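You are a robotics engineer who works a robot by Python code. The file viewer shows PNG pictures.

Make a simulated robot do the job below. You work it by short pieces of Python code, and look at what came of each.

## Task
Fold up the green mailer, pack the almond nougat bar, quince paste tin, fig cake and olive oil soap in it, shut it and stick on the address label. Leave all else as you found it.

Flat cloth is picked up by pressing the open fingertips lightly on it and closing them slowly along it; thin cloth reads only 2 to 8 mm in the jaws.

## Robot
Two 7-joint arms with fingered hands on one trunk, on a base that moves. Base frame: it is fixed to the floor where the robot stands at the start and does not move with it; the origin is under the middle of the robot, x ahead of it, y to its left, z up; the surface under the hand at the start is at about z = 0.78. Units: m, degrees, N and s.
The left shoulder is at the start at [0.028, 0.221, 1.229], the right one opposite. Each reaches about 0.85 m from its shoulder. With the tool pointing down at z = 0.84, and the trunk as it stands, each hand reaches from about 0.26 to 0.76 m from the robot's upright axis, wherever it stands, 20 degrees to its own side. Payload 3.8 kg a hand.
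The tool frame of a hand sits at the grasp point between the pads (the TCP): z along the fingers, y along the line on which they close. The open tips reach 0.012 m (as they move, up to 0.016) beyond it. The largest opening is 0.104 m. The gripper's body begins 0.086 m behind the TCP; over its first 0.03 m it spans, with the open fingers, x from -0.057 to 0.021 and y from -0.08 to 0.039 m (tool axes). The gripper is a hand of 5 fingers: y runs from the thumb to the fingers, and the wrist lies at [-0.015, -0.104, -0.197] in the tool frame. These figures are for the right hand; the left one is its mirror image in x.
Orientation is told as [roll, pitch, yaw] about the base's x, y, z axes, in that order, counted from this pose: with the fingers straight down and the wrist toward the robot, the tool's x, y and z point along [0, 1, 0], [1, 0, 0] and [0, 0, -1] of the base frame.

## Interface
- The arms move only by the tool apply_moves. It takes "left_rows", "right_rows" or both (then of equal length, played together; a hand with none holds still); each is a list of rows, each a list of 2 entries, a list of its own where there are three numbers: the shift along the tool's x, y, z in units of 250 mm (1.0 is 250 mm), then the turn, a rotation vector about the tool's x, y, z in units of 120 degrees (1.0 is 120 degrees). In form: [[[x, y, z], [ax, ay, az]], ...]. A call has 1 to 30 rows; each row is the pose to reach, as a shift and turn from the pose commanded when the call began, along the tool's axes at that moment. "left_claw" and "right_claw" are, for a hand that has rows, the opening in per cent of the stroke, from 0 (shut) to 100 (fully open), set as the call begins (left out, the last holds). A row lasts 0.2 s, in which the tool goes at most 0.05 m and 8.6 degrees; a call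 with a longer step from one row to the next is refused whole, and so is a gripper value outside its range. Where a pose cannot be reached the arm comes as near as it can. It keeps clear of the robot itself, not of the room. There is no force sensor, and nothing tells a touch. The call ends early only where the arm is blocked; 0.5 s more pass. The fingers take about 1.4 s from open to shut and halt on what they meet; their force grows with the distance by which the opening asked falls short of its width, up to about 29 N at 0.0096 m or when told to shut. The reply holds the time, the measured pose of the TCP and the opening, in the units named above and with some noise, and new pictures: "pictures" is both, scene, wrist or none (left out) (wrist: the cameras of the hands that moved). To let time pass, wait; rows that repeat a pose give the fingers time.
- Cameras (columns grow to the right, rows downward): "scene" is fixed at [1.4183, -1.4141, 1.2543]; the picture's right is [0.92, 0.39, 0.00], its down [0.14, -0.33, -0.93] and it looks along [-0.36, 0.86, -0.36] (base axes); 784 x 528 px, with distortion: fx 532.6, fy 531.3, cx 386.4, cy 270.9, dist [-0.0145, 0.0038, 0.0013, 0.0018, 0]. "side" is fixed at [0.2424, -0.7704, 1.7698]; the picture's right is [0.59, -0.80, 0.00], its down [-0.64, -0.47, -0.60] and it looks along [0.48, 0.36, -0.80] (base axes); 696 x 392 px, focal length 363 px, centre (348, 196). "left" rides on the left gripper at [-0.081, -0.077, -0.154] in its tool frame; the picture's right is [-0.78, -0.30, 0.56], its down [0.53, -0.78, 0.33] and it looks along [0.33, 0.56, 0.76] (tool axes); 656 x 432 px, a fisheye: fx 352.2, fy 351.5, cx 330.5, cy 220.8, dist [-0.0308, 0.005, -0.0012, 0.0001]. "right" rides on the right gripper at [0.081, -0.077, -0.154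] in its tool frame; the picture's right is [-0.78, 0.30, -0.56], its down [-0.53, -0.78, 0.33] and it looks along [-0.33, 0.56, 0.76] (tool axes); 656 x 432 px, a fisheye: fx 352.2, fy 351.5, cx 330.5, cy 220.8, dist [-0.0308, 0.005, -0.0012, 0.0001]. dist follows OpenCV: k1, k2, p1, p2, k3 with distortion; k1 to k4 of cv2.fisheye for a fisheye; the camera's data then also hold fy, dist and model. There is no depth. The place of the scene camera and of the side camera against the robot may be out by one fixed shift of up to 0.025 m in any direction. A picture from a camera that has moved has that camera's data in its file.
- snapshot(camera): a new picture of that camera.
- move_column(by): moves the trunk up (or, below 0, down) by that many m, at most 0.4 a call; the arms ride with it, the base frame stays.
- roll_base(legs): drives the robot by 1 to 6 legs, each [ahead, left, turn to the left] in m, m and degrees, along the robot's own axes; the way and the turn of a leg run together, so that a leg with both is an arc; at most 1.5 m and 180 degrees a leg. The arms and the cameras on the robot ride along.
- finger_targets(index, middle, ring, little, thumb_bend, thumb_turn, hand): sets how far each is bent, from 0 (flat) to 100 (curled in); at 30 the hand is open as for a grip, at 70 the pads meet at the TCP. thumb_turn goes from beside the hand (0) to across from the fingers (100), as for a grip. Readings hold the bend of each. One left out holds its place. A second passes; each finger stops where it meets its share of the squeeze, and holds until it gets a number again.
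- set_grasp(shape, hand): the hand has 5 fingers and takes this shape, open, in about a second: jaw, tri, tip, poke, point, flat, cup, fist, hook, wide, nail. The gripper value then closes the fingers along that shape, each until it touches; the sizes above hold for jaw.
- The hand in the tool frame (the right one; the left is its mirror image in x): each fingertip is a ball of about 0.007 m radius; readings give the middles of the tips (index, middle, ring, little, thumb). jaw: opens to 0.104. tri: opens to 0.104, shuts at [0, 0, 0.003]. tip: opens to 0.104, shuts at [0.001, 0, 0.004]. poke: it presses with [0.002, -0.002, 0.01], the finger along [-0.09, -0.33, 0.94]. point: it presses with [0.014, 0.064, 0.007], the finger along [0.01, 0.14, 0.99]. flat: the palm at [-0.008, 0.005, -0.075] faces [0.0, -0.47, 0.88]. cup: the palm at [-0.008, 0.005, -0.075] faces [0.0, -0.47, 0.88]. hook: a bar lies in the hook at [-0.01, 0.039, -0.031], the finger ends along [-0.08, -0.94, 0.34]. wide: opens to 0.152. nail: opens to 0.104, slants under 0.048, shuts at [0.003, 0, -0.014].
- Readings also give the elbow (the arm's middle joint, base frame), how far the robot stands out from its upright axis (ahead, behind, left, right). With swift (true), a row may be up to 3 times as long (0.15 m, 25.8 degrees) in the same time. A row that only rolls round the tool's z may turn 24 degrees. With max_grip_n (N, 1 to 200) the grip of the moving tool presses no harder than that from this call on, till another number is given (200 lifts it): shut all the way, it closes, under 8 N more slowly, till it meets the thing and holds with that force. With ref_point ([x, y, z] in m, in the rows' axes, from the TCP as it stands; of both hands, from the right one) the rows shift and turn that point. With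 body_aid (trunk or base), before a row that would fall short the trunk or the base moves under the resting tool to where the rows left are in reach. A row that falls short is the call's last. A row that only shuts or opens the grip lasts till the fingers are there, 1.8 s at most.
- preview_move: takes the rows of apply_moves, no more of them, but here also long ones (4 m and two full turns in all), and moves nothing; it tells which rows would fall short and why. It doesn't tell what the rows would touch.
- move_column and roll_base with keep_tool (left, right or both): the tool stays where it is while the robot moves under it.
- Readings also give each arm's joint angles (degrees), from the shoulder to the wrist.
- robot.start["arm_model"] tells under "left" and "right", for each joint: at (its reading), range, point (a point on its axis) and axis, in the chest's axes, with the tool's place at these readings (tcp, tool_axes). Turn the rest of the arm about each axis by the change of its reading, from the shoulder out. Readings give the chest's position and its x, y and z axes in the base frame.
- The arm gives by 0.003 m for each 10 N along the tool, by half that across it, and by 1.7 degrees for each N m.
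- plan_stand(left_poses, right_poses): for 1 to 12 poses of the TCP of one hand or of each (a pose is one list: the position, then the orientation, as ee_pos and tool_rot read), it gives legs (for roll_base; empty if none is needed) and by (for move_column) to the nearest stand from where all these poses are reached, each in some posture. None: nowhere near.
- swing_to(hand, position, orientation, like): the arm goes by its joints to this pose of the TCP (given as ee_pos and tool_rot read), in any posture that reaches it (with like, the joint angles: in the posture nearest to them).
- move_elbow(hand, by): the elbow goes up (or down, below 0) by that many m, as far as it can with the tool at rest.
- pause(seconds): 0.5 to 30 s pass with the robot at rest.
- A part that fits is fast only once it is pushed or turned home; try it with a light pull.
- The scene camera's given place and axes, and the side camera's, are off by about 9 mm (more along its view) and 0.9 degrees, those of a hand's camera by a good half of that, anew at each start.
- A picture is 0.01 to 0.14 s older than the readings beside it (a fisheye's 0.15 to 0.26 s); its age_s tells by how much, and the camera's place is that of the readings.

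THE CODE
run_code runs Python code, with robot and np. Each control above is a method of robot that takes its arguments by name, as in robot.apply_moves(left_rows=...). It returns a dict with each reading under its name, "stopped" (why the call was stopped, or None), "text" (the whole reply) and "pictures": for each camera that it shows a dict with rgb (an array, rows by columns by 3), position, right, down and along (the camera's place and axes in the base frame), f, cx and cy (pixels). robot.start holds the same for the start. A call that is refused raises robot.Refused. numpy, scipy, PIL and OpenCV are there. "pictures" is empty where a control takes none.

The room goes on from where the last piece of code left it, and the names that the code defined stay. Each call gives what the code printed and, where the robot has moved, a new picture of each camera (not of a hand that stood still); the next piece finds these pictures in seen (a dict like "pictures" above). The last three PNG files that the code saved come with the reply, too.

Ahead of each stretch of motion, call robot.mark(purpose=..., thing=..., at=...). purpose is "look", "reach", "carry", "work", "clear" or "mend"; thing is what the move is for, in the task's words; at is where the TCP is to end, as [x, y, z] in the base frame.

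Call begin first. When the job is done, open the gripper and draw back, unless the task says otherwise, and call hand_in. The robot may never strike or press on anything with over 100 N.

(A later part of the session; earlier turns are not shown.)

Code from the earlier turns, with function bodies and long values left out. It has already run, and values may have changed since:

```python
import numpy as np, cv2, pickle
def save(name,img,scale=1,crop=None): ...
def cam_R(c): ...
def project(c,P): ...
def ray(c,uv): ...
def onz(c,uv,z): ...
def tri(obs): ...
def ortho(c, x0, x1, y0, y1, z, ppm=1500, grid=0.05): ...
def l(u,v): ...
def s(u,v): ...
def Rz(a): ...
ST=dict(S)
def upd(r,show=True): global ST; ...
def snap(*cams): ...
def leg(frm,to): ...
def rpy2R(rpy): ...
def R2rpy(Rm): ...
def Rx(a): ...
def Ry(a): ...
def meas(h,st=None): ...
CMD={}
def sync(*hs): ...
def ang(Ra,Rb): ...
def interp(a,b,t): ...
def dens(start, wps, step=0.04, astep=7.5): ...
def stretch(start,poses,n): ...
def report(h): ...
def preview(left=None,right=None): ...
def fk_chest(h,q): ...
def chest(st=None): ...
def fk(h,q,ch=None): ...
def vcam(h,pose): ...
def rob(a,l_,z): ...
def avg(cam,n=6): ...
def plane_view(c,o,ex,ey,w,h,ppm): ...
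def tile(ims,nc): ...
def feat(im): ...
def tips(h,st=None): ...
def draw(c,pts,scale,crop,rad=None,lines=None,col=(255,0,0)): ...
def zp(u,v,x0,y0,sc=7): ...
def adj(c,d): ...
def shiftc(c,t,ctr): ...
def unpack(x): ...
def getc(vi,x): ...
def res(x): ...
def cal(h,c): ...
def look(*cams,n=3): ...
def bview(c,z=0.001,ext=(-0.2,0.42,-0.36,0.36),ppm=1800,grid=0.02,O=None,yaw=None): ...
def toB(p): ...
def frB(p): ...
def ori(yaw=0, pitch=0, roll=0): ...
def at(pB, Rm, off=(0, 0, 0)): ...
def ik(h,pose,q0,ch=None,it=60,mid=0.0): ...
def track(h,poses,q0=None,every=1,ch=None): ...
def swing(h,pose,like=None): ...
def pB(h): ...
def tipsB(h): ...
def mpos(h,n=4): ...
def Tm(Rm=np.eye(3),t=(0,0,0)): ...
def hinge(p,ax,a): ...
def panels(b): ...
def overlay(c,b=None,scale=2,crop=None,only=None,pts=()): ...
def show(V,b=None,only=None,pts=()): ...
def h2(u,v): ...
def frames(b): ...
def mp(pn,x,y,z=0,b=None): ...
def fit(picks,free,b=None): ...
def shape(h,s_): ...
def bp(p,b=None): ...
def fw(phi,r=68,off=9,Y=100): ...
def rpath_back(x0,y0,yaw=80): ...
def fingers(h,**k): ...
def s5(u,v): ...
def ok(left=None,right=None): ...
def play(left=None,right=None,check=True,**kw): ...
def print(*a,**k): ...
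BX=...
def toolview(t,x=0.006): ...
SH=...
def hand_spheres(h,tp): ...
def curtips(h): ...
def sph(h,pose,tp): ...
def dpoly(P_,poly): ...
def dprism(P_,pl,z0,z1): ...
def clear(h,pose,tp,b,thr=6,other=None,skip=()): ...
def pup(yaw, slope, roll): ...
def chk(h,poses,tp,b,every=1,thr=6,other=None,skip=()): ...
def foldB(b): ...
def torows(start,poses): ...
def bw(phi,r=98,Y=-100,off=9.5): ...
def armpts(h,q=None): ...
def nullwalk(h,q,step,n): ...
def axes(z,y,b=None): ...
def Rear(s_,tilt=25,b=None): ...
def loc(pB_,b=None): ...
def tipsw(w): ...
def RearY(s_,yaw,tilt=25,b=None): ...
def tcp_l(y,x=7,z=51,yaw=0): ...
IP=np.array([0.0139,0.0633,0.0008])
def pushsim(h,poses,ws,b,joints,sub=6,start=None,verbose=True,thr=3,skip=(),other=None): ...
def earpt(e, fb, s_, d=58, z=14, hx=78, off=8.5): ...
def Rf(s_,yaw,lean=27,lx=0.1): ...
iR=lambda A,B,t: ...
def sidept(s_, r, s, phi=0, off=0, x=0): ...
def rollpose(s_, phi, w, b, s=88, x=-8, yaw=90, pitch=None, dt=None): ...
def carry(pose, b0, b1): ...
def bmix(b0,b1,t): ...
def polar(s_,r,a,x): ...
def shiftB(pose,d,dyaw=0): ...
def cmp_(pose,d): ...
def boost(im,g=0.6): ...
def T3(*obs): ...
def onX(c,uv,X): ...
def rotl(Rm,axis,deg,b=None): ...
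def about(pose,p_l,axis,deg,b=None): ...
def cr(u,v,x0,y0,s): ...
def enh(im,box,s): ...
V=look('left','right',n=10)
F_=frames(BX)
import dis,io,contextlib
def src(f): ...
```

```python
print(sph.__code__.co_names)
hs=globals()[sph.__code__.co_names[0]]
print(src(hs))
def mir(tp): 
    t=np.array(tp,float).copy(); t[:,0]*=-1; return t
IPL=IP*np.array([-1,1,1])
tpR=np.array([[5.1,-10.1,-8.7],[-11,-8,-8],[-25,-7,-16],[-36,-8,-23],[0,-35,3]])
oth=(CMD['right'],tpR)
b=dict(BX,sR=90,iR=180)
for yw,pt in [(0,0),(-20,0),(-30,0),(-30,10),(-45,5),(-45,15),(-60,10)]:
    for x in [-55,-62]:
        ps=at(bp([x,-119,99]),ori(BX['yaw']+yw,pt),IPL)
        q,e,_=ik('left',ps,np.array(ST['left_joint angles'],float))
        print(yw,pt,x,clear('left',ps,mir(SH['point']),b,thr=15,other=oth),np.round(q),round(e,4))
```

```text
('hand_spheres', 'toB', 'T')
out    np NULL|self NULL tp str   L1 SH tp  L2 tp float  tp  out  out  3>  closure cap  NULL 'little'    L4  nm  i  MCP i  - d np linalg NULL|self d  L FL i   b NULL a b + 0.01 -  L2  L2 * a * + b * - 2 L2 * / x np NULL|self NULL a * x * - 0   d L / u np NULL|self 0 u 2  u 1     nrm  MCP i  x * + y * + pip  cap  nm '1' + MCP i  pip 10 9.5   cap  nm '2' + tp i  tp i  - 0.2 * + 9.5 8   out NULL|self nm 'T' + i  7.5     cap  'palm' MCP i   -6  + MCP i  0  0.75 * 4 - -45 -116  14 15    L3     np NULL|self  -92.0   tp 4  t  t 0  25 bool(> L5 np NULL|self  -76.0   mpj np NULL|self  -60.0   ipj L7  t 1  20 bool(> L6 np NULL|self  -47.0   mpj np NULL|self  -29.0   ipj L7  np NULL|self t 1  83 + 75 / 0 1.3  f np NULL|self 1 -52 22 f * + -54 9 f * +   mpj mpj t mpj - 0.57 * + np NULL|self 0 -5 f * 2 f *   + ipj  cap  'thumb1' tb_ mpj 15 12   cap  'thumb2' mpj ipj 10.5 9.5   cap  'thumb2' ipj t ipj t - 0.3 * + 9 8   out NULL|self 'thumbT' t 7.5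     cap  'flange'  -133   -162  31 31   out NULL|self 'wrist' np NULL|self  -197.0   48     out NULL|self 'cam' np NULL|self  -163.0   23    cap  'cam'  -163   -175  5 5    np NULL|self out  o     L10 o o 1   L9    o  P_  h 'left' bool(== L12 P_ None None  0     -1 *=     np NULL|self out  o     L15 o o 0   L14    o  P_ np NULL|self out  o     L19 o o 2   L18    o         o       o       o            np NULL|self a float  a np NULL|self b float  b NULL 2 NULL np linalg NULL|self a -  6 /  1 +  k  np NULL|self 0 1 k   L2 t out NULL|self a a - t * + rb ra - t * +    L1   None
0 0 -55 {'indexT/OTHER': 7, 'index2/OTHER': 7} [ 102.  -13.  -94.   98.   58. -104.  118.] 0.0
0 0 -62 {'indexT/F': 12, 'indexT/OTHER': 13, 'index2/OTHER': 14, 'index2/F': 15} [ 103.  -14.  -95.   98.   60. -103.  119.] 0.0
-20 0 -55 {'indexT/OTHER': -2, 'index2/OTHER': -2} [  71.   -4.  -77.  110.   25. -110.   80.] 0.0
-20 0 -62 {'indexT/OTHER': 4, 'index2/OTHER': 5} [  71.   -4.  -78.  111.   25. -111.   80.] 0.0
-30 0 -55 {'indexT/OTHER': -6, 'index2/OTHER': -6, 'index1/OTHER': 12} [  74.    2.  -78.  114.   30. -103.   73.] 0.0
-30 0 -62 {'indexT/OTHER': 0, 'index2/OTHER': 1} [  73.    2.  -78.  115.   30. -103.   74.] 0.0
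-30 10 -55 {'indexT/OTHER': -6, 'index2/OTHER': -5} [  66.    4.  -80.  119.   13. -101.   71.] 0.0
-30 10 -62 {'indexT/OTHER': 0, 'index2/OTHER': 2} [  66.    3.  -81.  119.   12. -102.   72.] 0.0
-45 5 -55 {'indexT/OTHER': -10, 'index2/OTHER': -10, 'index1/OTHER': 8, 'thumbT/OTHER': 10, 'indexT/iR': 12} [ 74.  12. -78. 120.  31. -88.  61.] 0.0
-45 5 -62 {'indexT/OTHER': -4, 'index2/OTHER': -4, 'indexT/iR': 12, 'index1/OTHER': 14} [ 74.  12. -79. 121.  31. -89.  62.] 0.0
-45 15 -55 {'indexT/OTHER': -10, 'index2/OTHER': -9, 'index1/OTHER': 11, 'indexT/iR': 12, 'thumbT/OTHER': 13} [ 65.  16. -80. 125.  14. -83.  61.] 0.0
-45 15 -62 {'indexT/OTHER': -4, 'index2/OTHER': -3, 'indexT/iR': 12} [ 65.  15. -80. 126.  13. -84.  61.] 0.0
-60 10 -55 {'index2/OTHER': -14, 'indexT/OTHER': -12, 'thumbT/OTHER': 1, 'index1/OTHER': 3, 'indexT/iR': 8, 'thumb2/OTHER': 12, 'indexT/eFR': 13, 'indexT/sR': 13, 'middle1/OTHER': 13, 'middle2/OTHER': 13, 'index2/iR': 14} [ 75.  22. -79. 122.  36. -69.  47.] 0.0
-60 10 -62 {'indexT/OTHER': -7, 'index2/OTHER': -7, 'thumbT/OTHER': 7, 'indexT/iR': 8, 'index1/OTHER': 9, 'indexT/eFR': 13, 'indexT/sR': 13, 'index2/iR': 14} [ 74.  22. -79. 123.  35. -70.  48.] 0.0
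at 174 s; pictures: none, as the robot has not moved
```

```python
print(np.round(curtips('left'),1))
for yw,pt in [(-10,0),(-20,0),(-30,0),(-30,10),(-45,5),(-45,15),(-60,10)]:
    for x in [-55,-62]:
        ps=at(bp([x,-119,99]),ori(BX['yaw']+yw,pt),IPL)
        q,e,_=ik('left',ps,np.array(ST['left_joint angles'],float))
        print(yw,pt,x,clear('left',ps,'point',b,thr=15,other=oth),np.round(q),round(e,4))
print([ (j['range']) for j in robot.start['arm_model']['left']['joints']] if 'joints' in robot.start['arm_model']['left'] else robot.start['arm_model']['left'])
```

```text
[[  6.8   3.5   4.1]
 [-11.5   1.7   3.3]
 [-27.1  -0.1   0.2]
 [-42.9   1.8 -12.9]
 [  0.4  -9.4   1.7]]
-10 0 -55 {'indexT/sR': 4, 'indexT/iR': 4, 'indexT/eFR': 8, 'index2/OTHER': 8, 'indexT/OTHER': 10, 'index2/iR': 11, 'index2/sR': 12, 'index1/OTHER': 15} [ 100.   -7.  -93.  105.   53. -101.  109.] 0.0
-10 0 -62 {'indexT/sR': 4, 'indexT/iR': 4, 'indexT/eFR': 7, 'index2/iR': 11, 'indexT/F': 12, 'index2/sR': 12, 'index2/eFR': 15, 'index2/OTHER': 15} [ 101.   -8.  -94.  105.   54. -100.  110.] 0.0002
-20 0 -55 {'indexT/sR': 4, 'indexT/iR': 4, 'index2/OTHER': 7, 'indexT/eFR': 8, 'indexT/OTHER': 10, 'index2/iR': 11, 'index2/sR': 12, 'index1/OTHER': 14} [  71.   -4.  -77.  110.   25. -110.   80.] 0.0
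-20 0 -62 {'indexT/sR': 4, 'indexT/iR': 4, 'indexT/eFR': 7, 'index2/iR': 11, 'indexT/F': 12, 'index2/sR': 12, 'index2/OTHER': 14, 'index2/eFR': 15} [  71.   -4.  -78.  111.   25. -111.   80.] 0.0
-30 0 -55 {'indexT/sR': 4, 'indexT/iR': 4, 'index2/OTHER': 7, 'indexT/eFR': 8, 'indexT/OTHER': 10, 'index2/iR': 11, 'index2/sR': 12, 'index1/OTHER': 13} [  74.    2.  -78.  114.   30. -103.   73.] 0.0
-30 0 -62 {'indexT/sR': 4, 'indexT/iR': 4, 'indexT/eFR': 7, 'index2/iR': 11, 'indexT/F': 12, 'index2/sR': 12, 'index2/OTHER': 14, 'index2/eFR': 15} [  73.    2.  -78.  115.   30. -103.   74.] 0.0
-30 10 -55 {'indexT/sR': 4, 'indexT/iR': 4, 'indexT/eFR': 8, 'index2/OTHER': 9, 'indexT/OTHER': 10, 'index2/sR': 11, 'index2/iR': 11, 'index2/eFR': 15} [  66.    4.  -80.  119.   13. -101.   71.] 0.0
-30 10 -62 {'indexT/sR': 4, 'indexT/iR': 4, 'indexT/eFR': 7, 'index2/sR': 11, 'index2/iR': 11, 'indexT/F': 12, 'index2/eFR': 14} [  66.    3.  -81.  119.   12. -102.   72.] 0.0
-45 5 -55 {'indexT/sR': 4, 'indexT/iR': 4, 'index2/OTHER': 7, 'indexT/eFR': 8, 'indexT/OTHER': 10, 'index2/iR': 11, 'index2/sR': 12, 'middle1/OTHER': 13, 'middle2/OTHER': 13, 'index1/OTHER': 13} [ 74.  12. -78. 120.  31. -88.  61.] 0.0
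-45 5 -62 {'indexT/sR': 4, 'indexT/iR': 4, 'indexT/eFR': 7, 'index2/iR': 11, 'indexT/F': 12, 'index2/sR': 12, 'index2/OTHER': 14, 'index2/eFR': 15} [ 74.  12. -79. 121.  31. -89.  62.] 0.0
-45 15 -55 {'indexT/sR': 4, 'indexT/iR': 4, 'indexT/eFR': 8, 'index2/OTHER': 9, 'index2/iR': 10, 'indexT/OTHER': 10, 'index2/sR': 11, 'index2/eFR': 15} [ 65.  16. -80. 125.  14. -83.  61.] 0.0
-45 15 -62 {'indexT/sR': 4, 'indexT/iR': 4, 'indexT/eFR': 7, 'index2/iR': 10, 'index2/sR': 11, 'indexT/F': 12, 'index2/eFR': 14} [ 65.  15. -80. 126.  13. -84.  61.] 0.0
-60 10 -55 {'indexT/sR': 4, 'indexT/iR': 4, 'middle1/OTHER': 4, 'middle2/OTHER': 4, 'ring2/OTHER': 6, 'ring1/OTHER': 6, 'index2/OTHER': 7, 'indexT/eFR': 8, 'indexT/OTHER': 10, 'index2/iR': 11, 'index2/sR': 12, 'index1/OTHER': 12, 'index2/eFR': 15} [ 75.  22. -79. 122.  36. -69.  47.] 0.0
-60 10 -62 {'indexT/sR': 4, 'indexT/iR': 4, 'indexT/eFR': 7, 'ring2/OTHER': 10, 'ring1/OTHER': 10, 'index2/iR': 11, 'middle1/OTHER': 11, 'middle2/OTHER': 11, 'indexT/F': 12, 'index2/sR': 12, 'index2/OTHER': 14, 'index2/eFR': 15} [ 74.  22. -79. 123.  35. -70.  48.] 0.0
{'at': [67.84, 9.92, -74.03, 94.86, 28.82, -93.03, 73.66], 'range': [[-66.0, 170.0], [-23.0, 147.0], [-147.0, 147.0], [2.0, 144.0], [-164.0, 164.0], [-115.0, 115.0], [-172.0, 172.0]], 'point': [[0.0398, 0.1522, 0.0002], [0.0398, 0.2212, 0.0002], [0.1197, 0.2363, -0.0323], [0.3138, 0.2435, -0.1025], [0.3601, 0.1456, -0.0896], [0.4, -0.0681, -0.0398], [0.4358, -0.0681, -0.0815]], 'axis': [[0.0, -1.0, 0.0001], [0.377, 0.0001, 0.9262], [-0.9124, -0.1722, 0.3714], [-0.3186, -0.2711, -0.9083], [-0.1788, 0.9582, -0.2233], [-0.7278, -0.2815, -0.6253], [-0.6516, -0.0001, 0.7585]], 'slides': [False, False, False, False, False, False, False], 'tcp': [0.5168, -0.0831, -0.2299], 'tool_axes': [[-0.0003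, 1.0, -0.0001], [0.998, 0.0003, 0.0639], [0.0639, -0.0001, -0.998]]}
at 174 s; pictures: none, as the robot has not moved
```

```python
robot.mark(purpose='work',thing='green mailer: right inner panel',at=[float(v) for v in CMD['right'][0]])
fingers('right',index=85,middle=85,ring=85,little=80,thumb_bend=55)
print(np.round([loc(t) for t in tipsB('right')],1)); report('right'); report('left')
V=look('side','left','right',n=6)
save('a.png',enh(V['left']['rgb'],(510,220,630,370),7))
save('b.png',enh(V['right']['rgb'],(245,145,335,215),12))
```

```text
[77.0, 78.0, 78.0, 77.0, 55.0, 99.0] [[0.0054, -0.0094, -0.007], [-0.01, -0.0086, -0.0115], [-0.0254, -0.0087, -0.0139], [-0.0374, -0.0064, -0.0212], [0.0011, -0.0318, 0.0044]]
[[ -12.  -110.4   33.1]
 [   3.4 -110.5   37.5]
 [  18.8 -111.2   39.8]
 [  30.9 -110.2   47.3]
 [  -8.  -130.8   18.2]]
right t=175.4 pos [ 0.5921 -0.0315  0.8066] err mm [ 0.3  0.5 -0.4] ang 1.0 w 0.0095 q [46.1, 48.6, -35.9, 96.5, 100.9, -82.8, -69.0]
left t=175.4 pos [ 0.8417 -0.115   0.8361] err mm [-1.  -0.8  3.2] ang 0.2 w 0.0002 q [45.3, 65.5, -56.7, 120.2, 40.2, -24.1, 86.0]
at 175 s; pictures: scene, right, side, a.png, b.png
```

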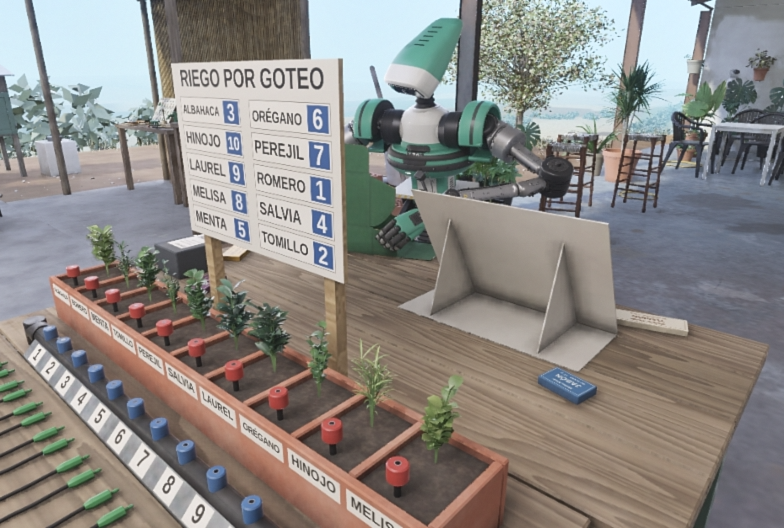

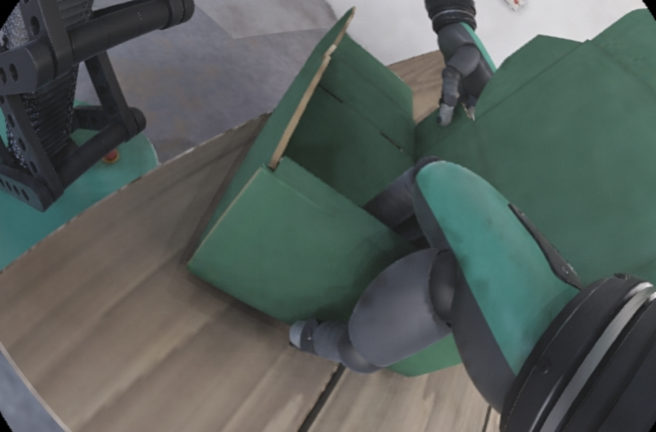

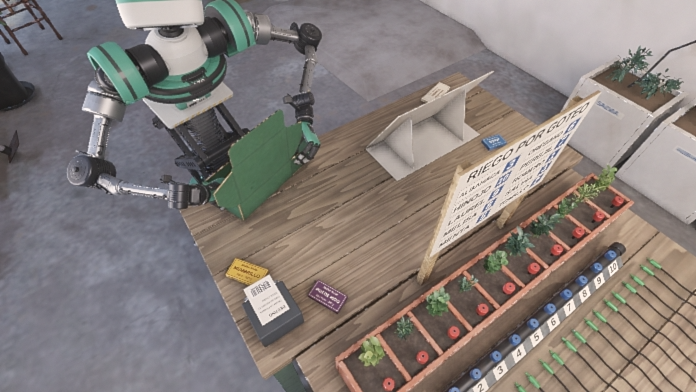

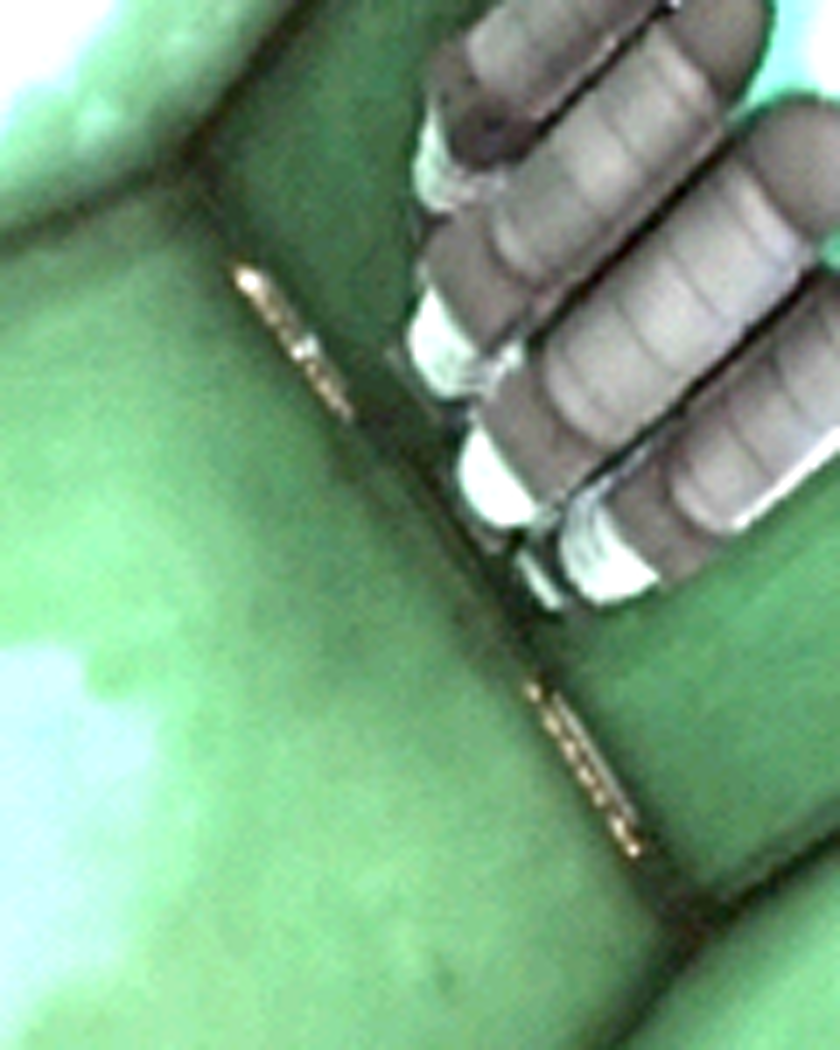

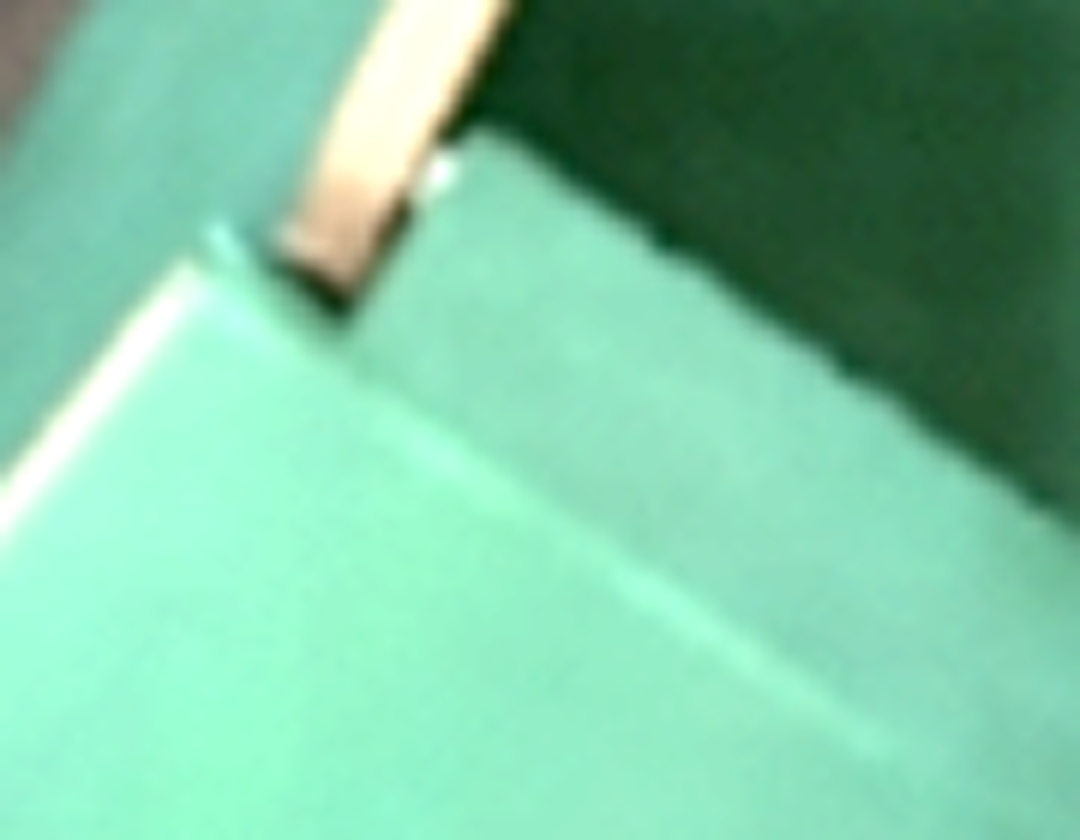

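```python
V=look('left',n=20)
im=V['left']['rgb']
def enh2(im,box,s,lo=0,hi=99.5,g=0.7):
    x=im.astype(float)[box[1]:box[3],box[0]:box[2]]; a=np.percentile(x,lo); x=(x-a)/(np.percentile(x,hi)-a); x=np.clip(x,0,1)**g*255
    return cv2.resize(x.astype(np.uint8),None,fx=s,fy=s,interpolation=cv2.INTER_CUBIC)
save('a.png',np.hstack([enh2(im,(530,245,566,285),16),enh2(im,(576,310,612,350),16)]))
print(src(avg))
```

```text
NULL n   _     L3 _ NULL cam  cam   L2   ps _  NULL ps 0   c np NULL|self np NULL|self ps  p     L7 p 'rgb'   L6    p 0  0 255  NULL|self  NULL|self np uint8  c 'rgb'   np NULL|self ps  p     L11 p 'position'   L10    p 0  c 'position'   Ro NULL|self ps  p     L15 p NULL p   L14    p  NULL|self  NULL|self  Rm  c 'right'  c 'down'  c 'along'   c       _       p       p       p
at 175 s; pictures: a.png
```

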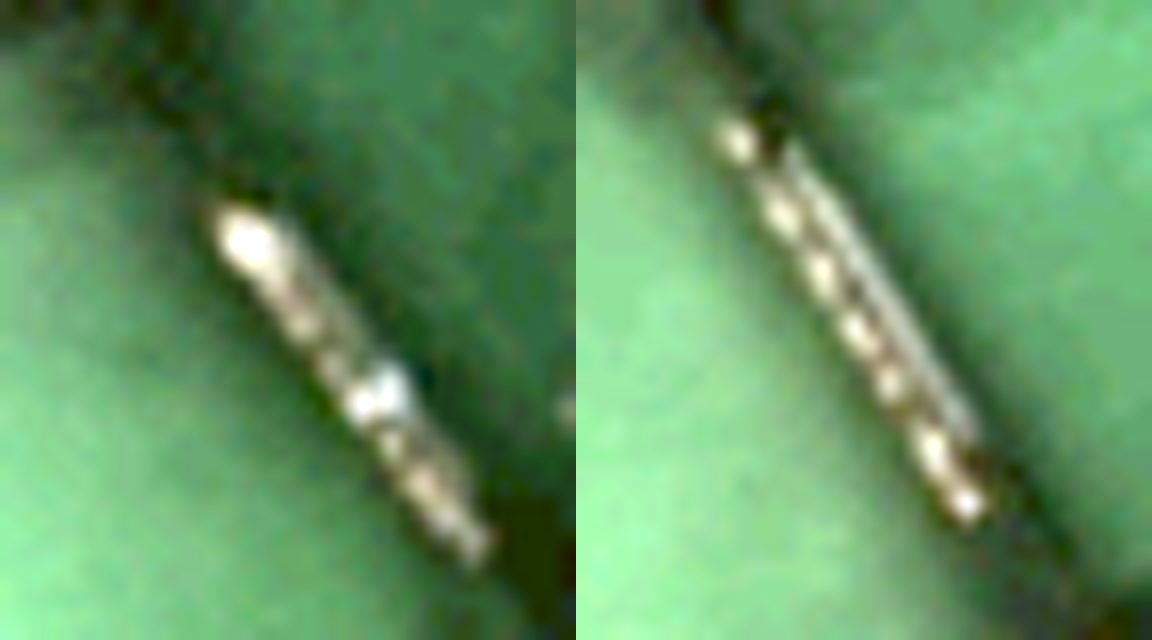

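```python
r2=[cmp_(CMD['right'],[0,0,-9])]
robot.mark(purpose='work',thing='green mailer: right inner panel',at=[float(v) for v in r2[-1][0]])
play(right=r2)
print(ST['right_bend']);print(np.round([loc(t) for t in tipsB('right')],1)); report('right'); report('left')
V=look('left','right',n=12)
im=V['left']['rgb']
save('a.png',np.hstack([enh2(im,(530,245,566,285),16),enh2(im,(576,310,612,350),16)]))
save('b.png',enh(V['right']['rgb'],(245,145,335,215),12))
```

```text
right t=176.6 pos [ 0.5913 -0.0313  0.7981] err mm [-0.5  0.7  0.1] ang 0.8 w 0.0092 q [45.3, 48.4, -36.1, 95.9, 100.5, -82.1, -70.1]
[77.0, 78.0, 78.0, 77.0, 55.0, 99.0]
[[ -12.2 -111.2   24.5]
 [   3.  -112.6   30.1]
 [  18.5 -111.6   32.6]
 [  29.1 -111.6   38.1]
 [  -8.3 -131.6    9.7]]
right t=176.6 pos [ 0.5913 -0.0313  0.7981] err mm [-0.5  0.7  0.1] ang 0.8 w 0.0092 q [45.3, 48.4, -36.1, 95.9, 100.5, -82.1, -70.1]
left t=176.6 pos [ 0.8403 -0.1148  0.8356] err mm [-2.4 -0.6  2.7] ang 0.2 w 0.0002 q [45.3, 65.3, -56.7, 120.2, 40.0, -24.3, 86.1]
at 177 s; pictures: scene, right, side, a.png, b.png
```

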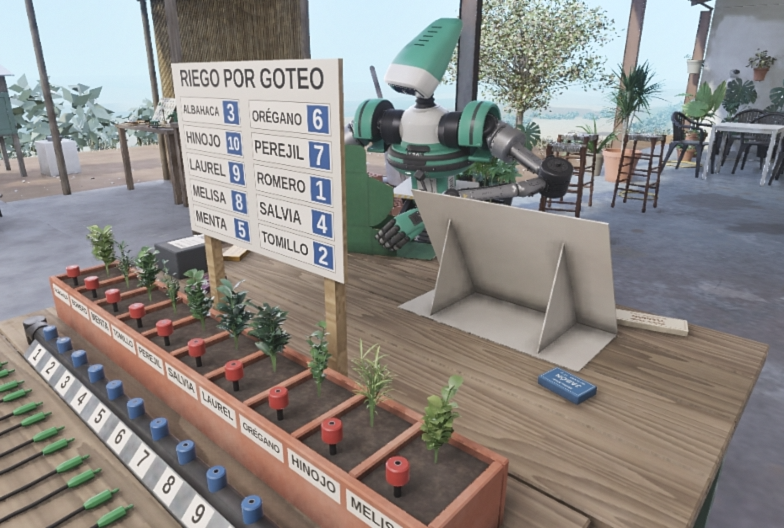

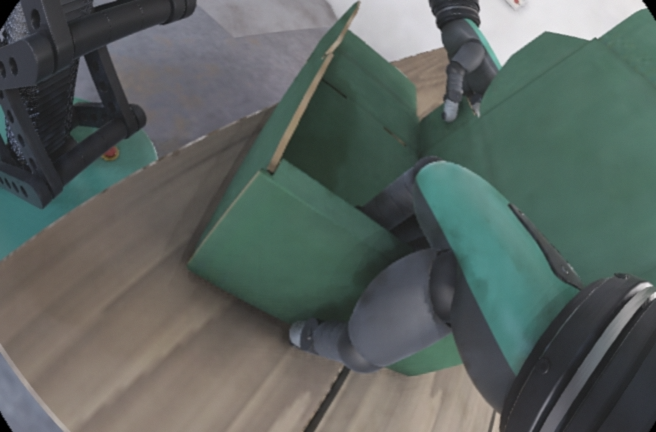

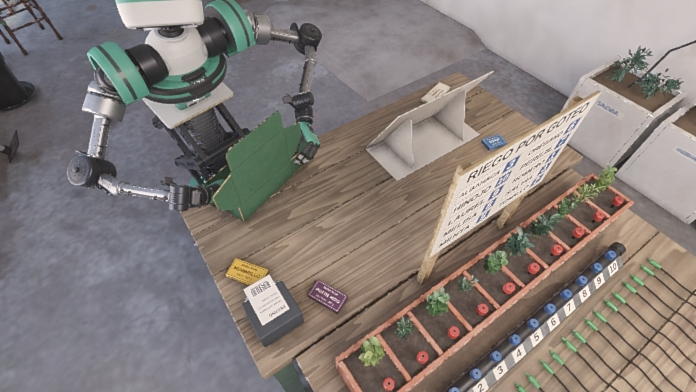

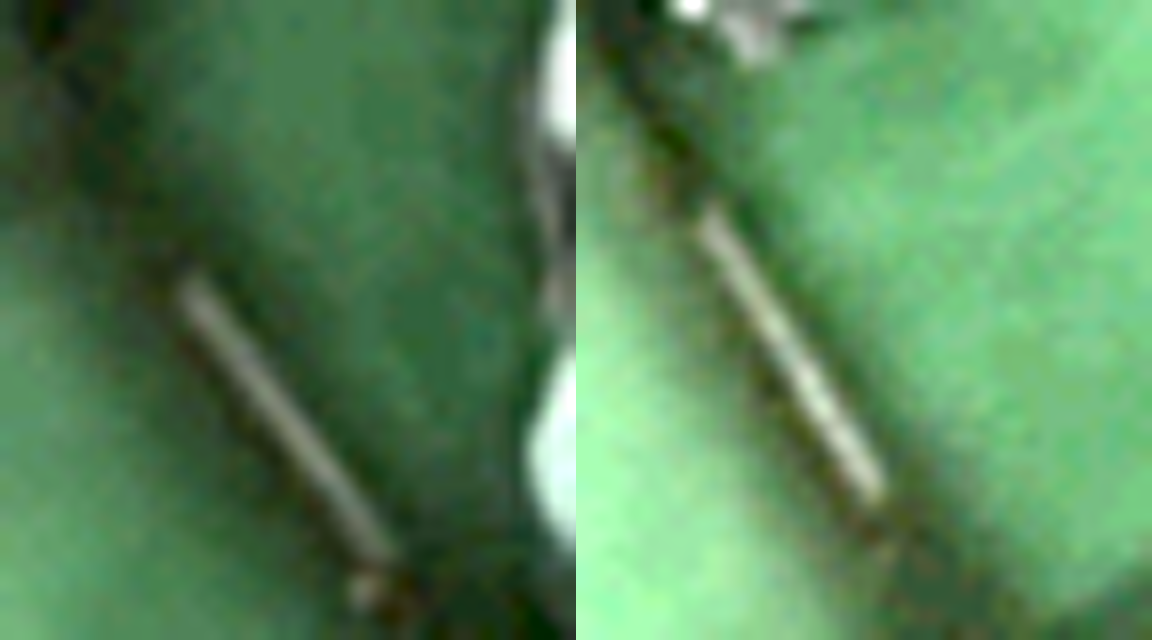

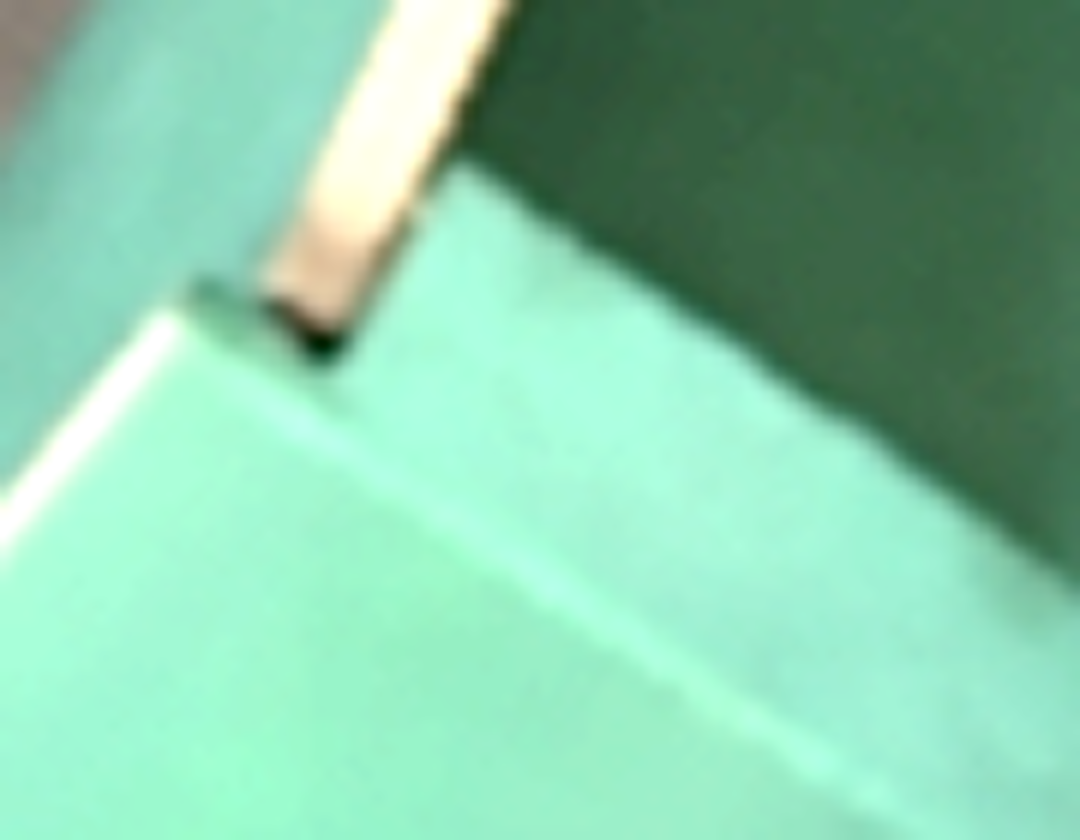

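```python
V=look('left','right','side',n=6)
save('a.png',boost(V['left']['rgb'],0.6),2)
save('b.png',boost(V['right']['rgb'],0.7),2)
save('c.png',overlay('right' if False else V['right'],dict(BX,sR=90,iR=180),2))
print(src(fit))
```

```text
picks free b    NULL b   L1  BX  b  b free picks  14>  closure rs  NULL rs free  k     L4 k b k   L3    k 'soft_l1' 'loss',  s_ b NULL|self NULL free s_ x   k v     L8  v k NULL NULL v  1   L7    v k    NULL free  k     L12 k b k   L11    k 'res' np NULL|self s_ fun None 2 NULL picks  *  1    b       k       v k       k             b  NULL NULL free x    bb NULL bb  T  np NULL|self picks  c uv pn xy     L3  uv xy NULL c NULL pn  np NULL|self xy 0  xy 1  0 1.0   @ None 3  1000 /   np NULL|self uv  -  L2    xy pn uv c x np NULL|self free  k     L7 k b k   L6    k  - 0.01 *  +        xy pn uv c       k
at 177 s; pictures: a.png, b.png, c.png
```

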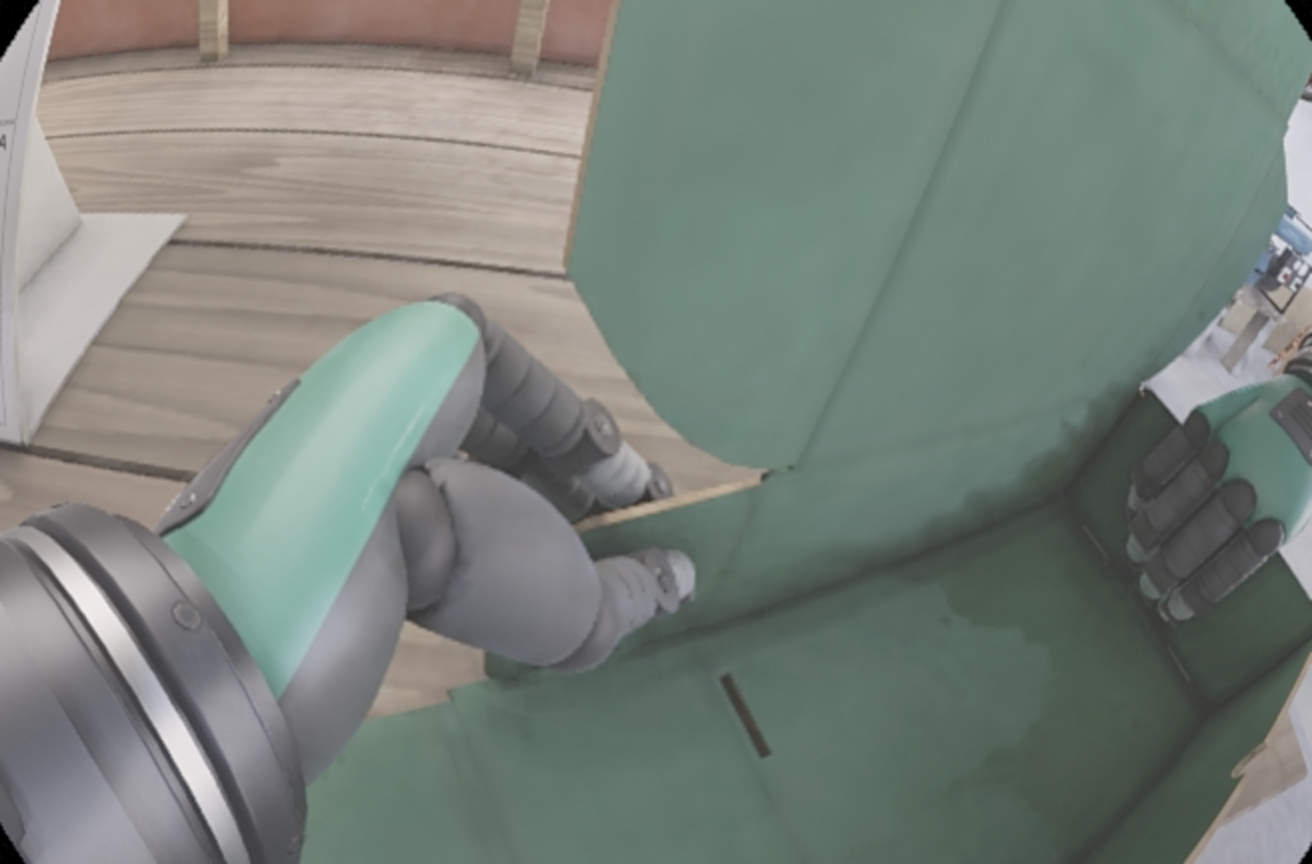

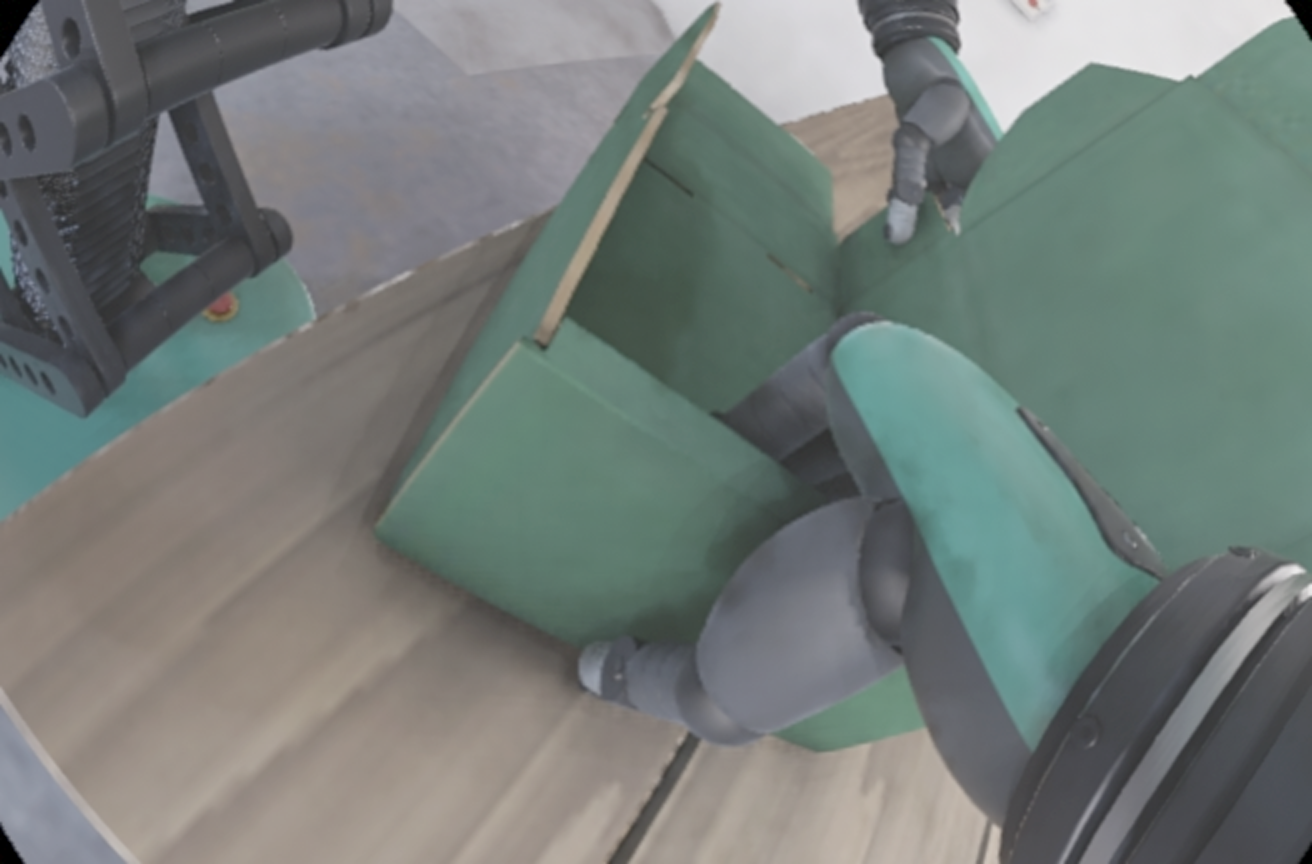

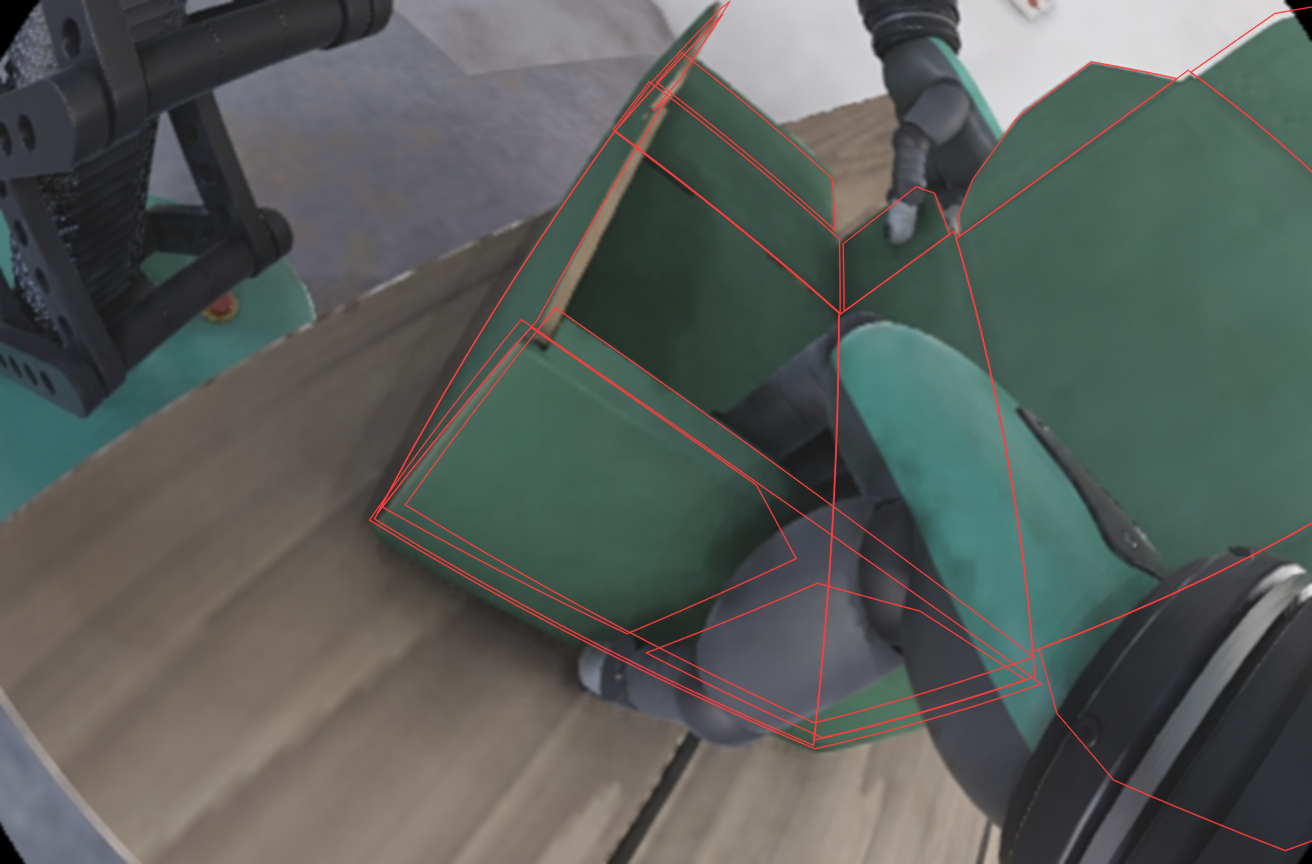

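```python
picks=[(V['right'],h2(378,527),'sR',(-80,-123)),(V['right'],h2(526,338),'sR',(-80,-208)),(V['right'],h2(826,748),'sR',(80,-123)),
 (V['right'],h2(1093,63),'dL',(284,186)),(V['right'],h2(1193,76),'lid',(317,112)),(V['right'],h2(836,310),'base',(79,122)),(V['right'],h2(718,3),'eFL',(-147,196)),
 (V['left'],h2(746,716),'base',(42.5,115.5)),(V['left'],h2(794,467),'lid',(162,112)),(V['left'],h2(1145,388),'lid',(162,-112)),(V['left'],h2(450,690),'sL',(80,208)),(V['left'],h2(567,275),'dL',(225,186)),(V['left'],h2(1238,774),'F',(-163,10))]
b=fit(picks,['x','y','yaw','sR','F','Bk','lid','dL'],dict(BX,sR=90,iR=180))
BX.update(b)
print(np.round([loc(t) for t in tipsB('right')],1))
print(np.round([loc(t) for t in tipsB('left')],1))
print(np.round(Rf(1,35,32,-.15),2), src(earpt))
oth=(CMD['right'],np.array(curtips('right')))
def eposes(es,fb,z,hx,Rm): return [at(bp(earpt(e,fb,1,58,z,hx)),Rm(e) if callable(Rm) else Rm,IPL) for e in es]
esB=[-8,10,30,50,70,90,110,125,138]
lB=eposes(esB,1,28,84,Rf(1,35,32,-.15))
for e,p in zip(esB,lB): print(e,np.round(earpt(e,1,1,58,28,84)),clear('left',p,'point',dict(BX,eBL=max(e,0)),thr=8,other=oth))
track('left',lB)
```

```text
{'x': -71.8, 'y': -66.7, 'yaw': 10.0, 'sR': 90.3, 'F': 91.1, 'Bk': 88.5, 'lid': -0.3, 'dL': -0.9} res [-3.8  3.7 -0.4 -0.2 -4.   3.   0.5  1.5 -0.6 -0.1  0.7  1.7 -0.5  2.4  0.  -1.8 -0.7  0.9 -3.6 -0.1 -2.8 -0.2 -3.7  5.3  7.2 -0.4]
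[[ -14.2 -108.6   24.5]
 [   1.1 -110.2   30.1]
 [  16.6 -109.3   32.6]
 [  27.1 -109.5   38.1]
 [ -10.5 -129.     9.7]]
[[ 86.4 139.7  59.4]
 [ 86.6 152.1  45.8]
 [ 86.6 164.6  35.7]
 [ 90.6 184.4  32.1]
 [ 75.5 145.5  55.1]]
[[ 0.72 -0.46 -0.53]
 [-0.46 -0.88  0.13]
 [-0.52  0.15 -0.84]]   np NULL|self e  fb d np NULL|self e  * - off np NULL|self e  * + * s_ 120 d np NULL|self e  * + off np NULL|self e  * + * z  
-8 [100. 176.  28.] {'thumbT/eBL': 0, 'thumb2/eBL': 6}
10 [ 82. 179.  28.] {'indexT/eBL': 4, 'index2/eBL': 4, 'thumbT/eBL': 6, 'index1/eBL': 7}
30 [ 62. 174.  28.] {'indexT/eBL': 4, 'index2/eBL': 6, 'thumbT/eBL': 8}
50 [ 45. 164.  28.] {'indexT/eBL': 3, 'index2/eBL': 6}
70 [ 32. 148.  28.] {'indexT/eBL': 1, 'index2/eBL': 6}
90 [ 26. 128.  28.] {'indexT/eBL': 0, 'index2/eBL': 5}
110 [ 27. 108.  28.] {'indexT/eBL': -1, 'index2/eBL': 3}
125 [32. 94. 28.] {'indexT/eBL': -2, 'index2/eBL': 2}
138 [39. 83. 28.] {'indexT/eBL': -3, 'index2/eBL': 0}
0 [ 68  76 -84 116  92 -17  15] err 0.0000 elbow [-381.  498.  272.] wrist [-138.  309.  153.]
1 [ 68  79 -85 120  88 -16  18] err 0.0000 elbow [-392.  502.  278.] wrist [-157.  309.  153.]
2 [ 67  81 -86 124  79 -15  27] err 0.0002 elbow [-400.  505.  281.] wrist [-175.  301.  153.]
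3 [ 65  81 -86 127  65 -15  40] err 0.0002 elbow [-403.  505.  280.] wrist [-191.  288.  153.]
4 [ 63  79 -84 130  52 -16  53] err 0.0000 elbow [-399.  503.  274.] wrist [-200.  270.  153.]
5 [ 60  76 -82 131  43 -19  61] err 0.0001 elbow [-389.  499.  263.] wrist [-203.  249.  153.]
6 [ 59  72 -80 130  39 -23  66] err 0.0000 elbow [-375.  491.  249.] wrist [-199.  230.  153.]
7 [ 60  69 -80 129  38 -25  67] err 0.0000 elbow [-363.  484.  239.] wrist [-192.  216.  153.]
8 [ 60  66 -79 127  38 -26  67] err 0.0000 elbow [-353.  477.  232.] wrist [-183.  206.  153.]
at 177 s; pictures: none, as the robot has not moved
```

```python
L0=CMD['left']
RB=Rf(1,35,32,-.15)
p1=(L0[0]-L0[1][:,2]*0.045+np.array([0,0,0.004]),L0[1])
p2=(L0[0]-L0[1][:,2]*0.085+np.array([0,0,0.0]),iR(L0[1],RB,0.35))
wide30=(np.array(SH['wide'])*0.3+np.array(SH['shut'])*0.7)
chk('left',dens(L0,[p1,p2],step=0.015),wide30,BX,thr=8)
print('shape', clear('left',p2,'point',BX,thr=25), clear('left',p2,'shut',BX,thr=25))
app=[at(bp([112,205,55]),RB,IPL),at(bp([104,184,30]),RB,IPL)]
chk('left',dens(p2,app+lB[1:2],step=0.015),'point',dict(BX,eBL=0),thr=8)
esF=[-6,15,35,55,75,95,115,128,138]
RF_=lambda e: Rf(1,56+10*max(e,0)/138,20)
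lF=eposes(esF,-1,14,76,RF_)
for e,p in zip(esF,lF): print(e,np.round(earpt(e,-1,1,58,14,76)),clear('left',p,'point',dict(BX,eBL=92,eFL=max(e,0)),thr=8,other=oth))
track('left',lF)
```

```text
shape {} {}
left 8 {'thumbT/eBL': 7}
left 9 {'index2/eBL': 3, 'indexT/eBL': 5, 'index1/eBL': 7}
left 10 {'index2/eBL': -8, 'indexT/eBL': -6, 'index1/eBL': -1}
-6 [-91. 177.  14.] {'indexT/eFL': 3, 'index2/eFL': 4, 'indexT/sL': 7}
15 [-69. 178.  14.] {'indexT/eFL': -3, 'index2/eFL': -1, 'indexT/sL': 4}
35 [-50. 172.  14.] {'indexT/eFL': -2, 'index2/eFL': 1, 'indexT/sL': 4}
55 [-33. 160.  14.] {'indexT/eFL': -2, 'index2/eFL': 2, 'indexT/sL': 4, 'indexT/table': 7}
75 [-22. 143.  14.] {'indexT/eFL': -1, 'index2/eFL': 3, 'indexT/sL': 4, 'indexT/table': 6}
95 [-17. 123.  14.] {'indexT/eFL': 0, 'indexT/base': 4, 'index2/eFL': 4, 'indexT/sL': 4, 'indexT/table': 6}
115 [-20. 103.  14.] {'indexT/eFL': 1, 'indexT/base': 4, 'index2/eFL': 4, 'indexT/table': 6}
128 [-25.  91.  14.] {'indexT/eFL': 2, 'indexT/base': 4, 'index2/eFL': 4, 'indexT/table': 6}
138 [-31.  83.  14.] {'indexT/eFL': 2, 'indexT/base': 4, 'index2/eFL': 4, 'indexT/table': 6}
0 [ 41  94 -81 142 -35  -8  96] err 0.0180 elbow [-457.  515.  318.] wrist [-307.  290.  129.]
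1 [ 34  94 -70 142 -14  -7  78] err 0.0001 elbow [-453.  515.  320.] wrist [-293.  291.  139.]
2 [ 25  91 -57 138  20  -6  45] err 0.0002 elbow [-445.  514.  306.] wrist [-269.  291.  139.]
3 [ 25  86 -53 135  49 -10  15] err 0.0001 elbow [-437.  511.  283.] wrist [-247.  284.  139.]
4 [ 29  81 -55 133  57 -14   6] err 0.0002 elbow [-427.  506.  260.] wrist [-229.  272.  139.]
5 [ 31  75 -55 131  57 -18   4] err 0.0000 elbow [-416.  498.  237.] wrist [-217.  255.  139.]
6 [ 32  71 -55 131  55 -21   4] err 0.0000 elbow [-407.  490.  218.] wrist [-211.  237.  139.]
7 [ 32  68 -55 131  52 -23   5] err 0.0000 elbow [-403.  484.  207.] wrist [-212.  225.  139.]
8 [ 32  67 -55 131  50 -25   6] err 0.0000 elbow [-401.  481.  200.] wrist [-214.  217.  139.]
at 177 s; pictures: none, as the robot has not moved
```

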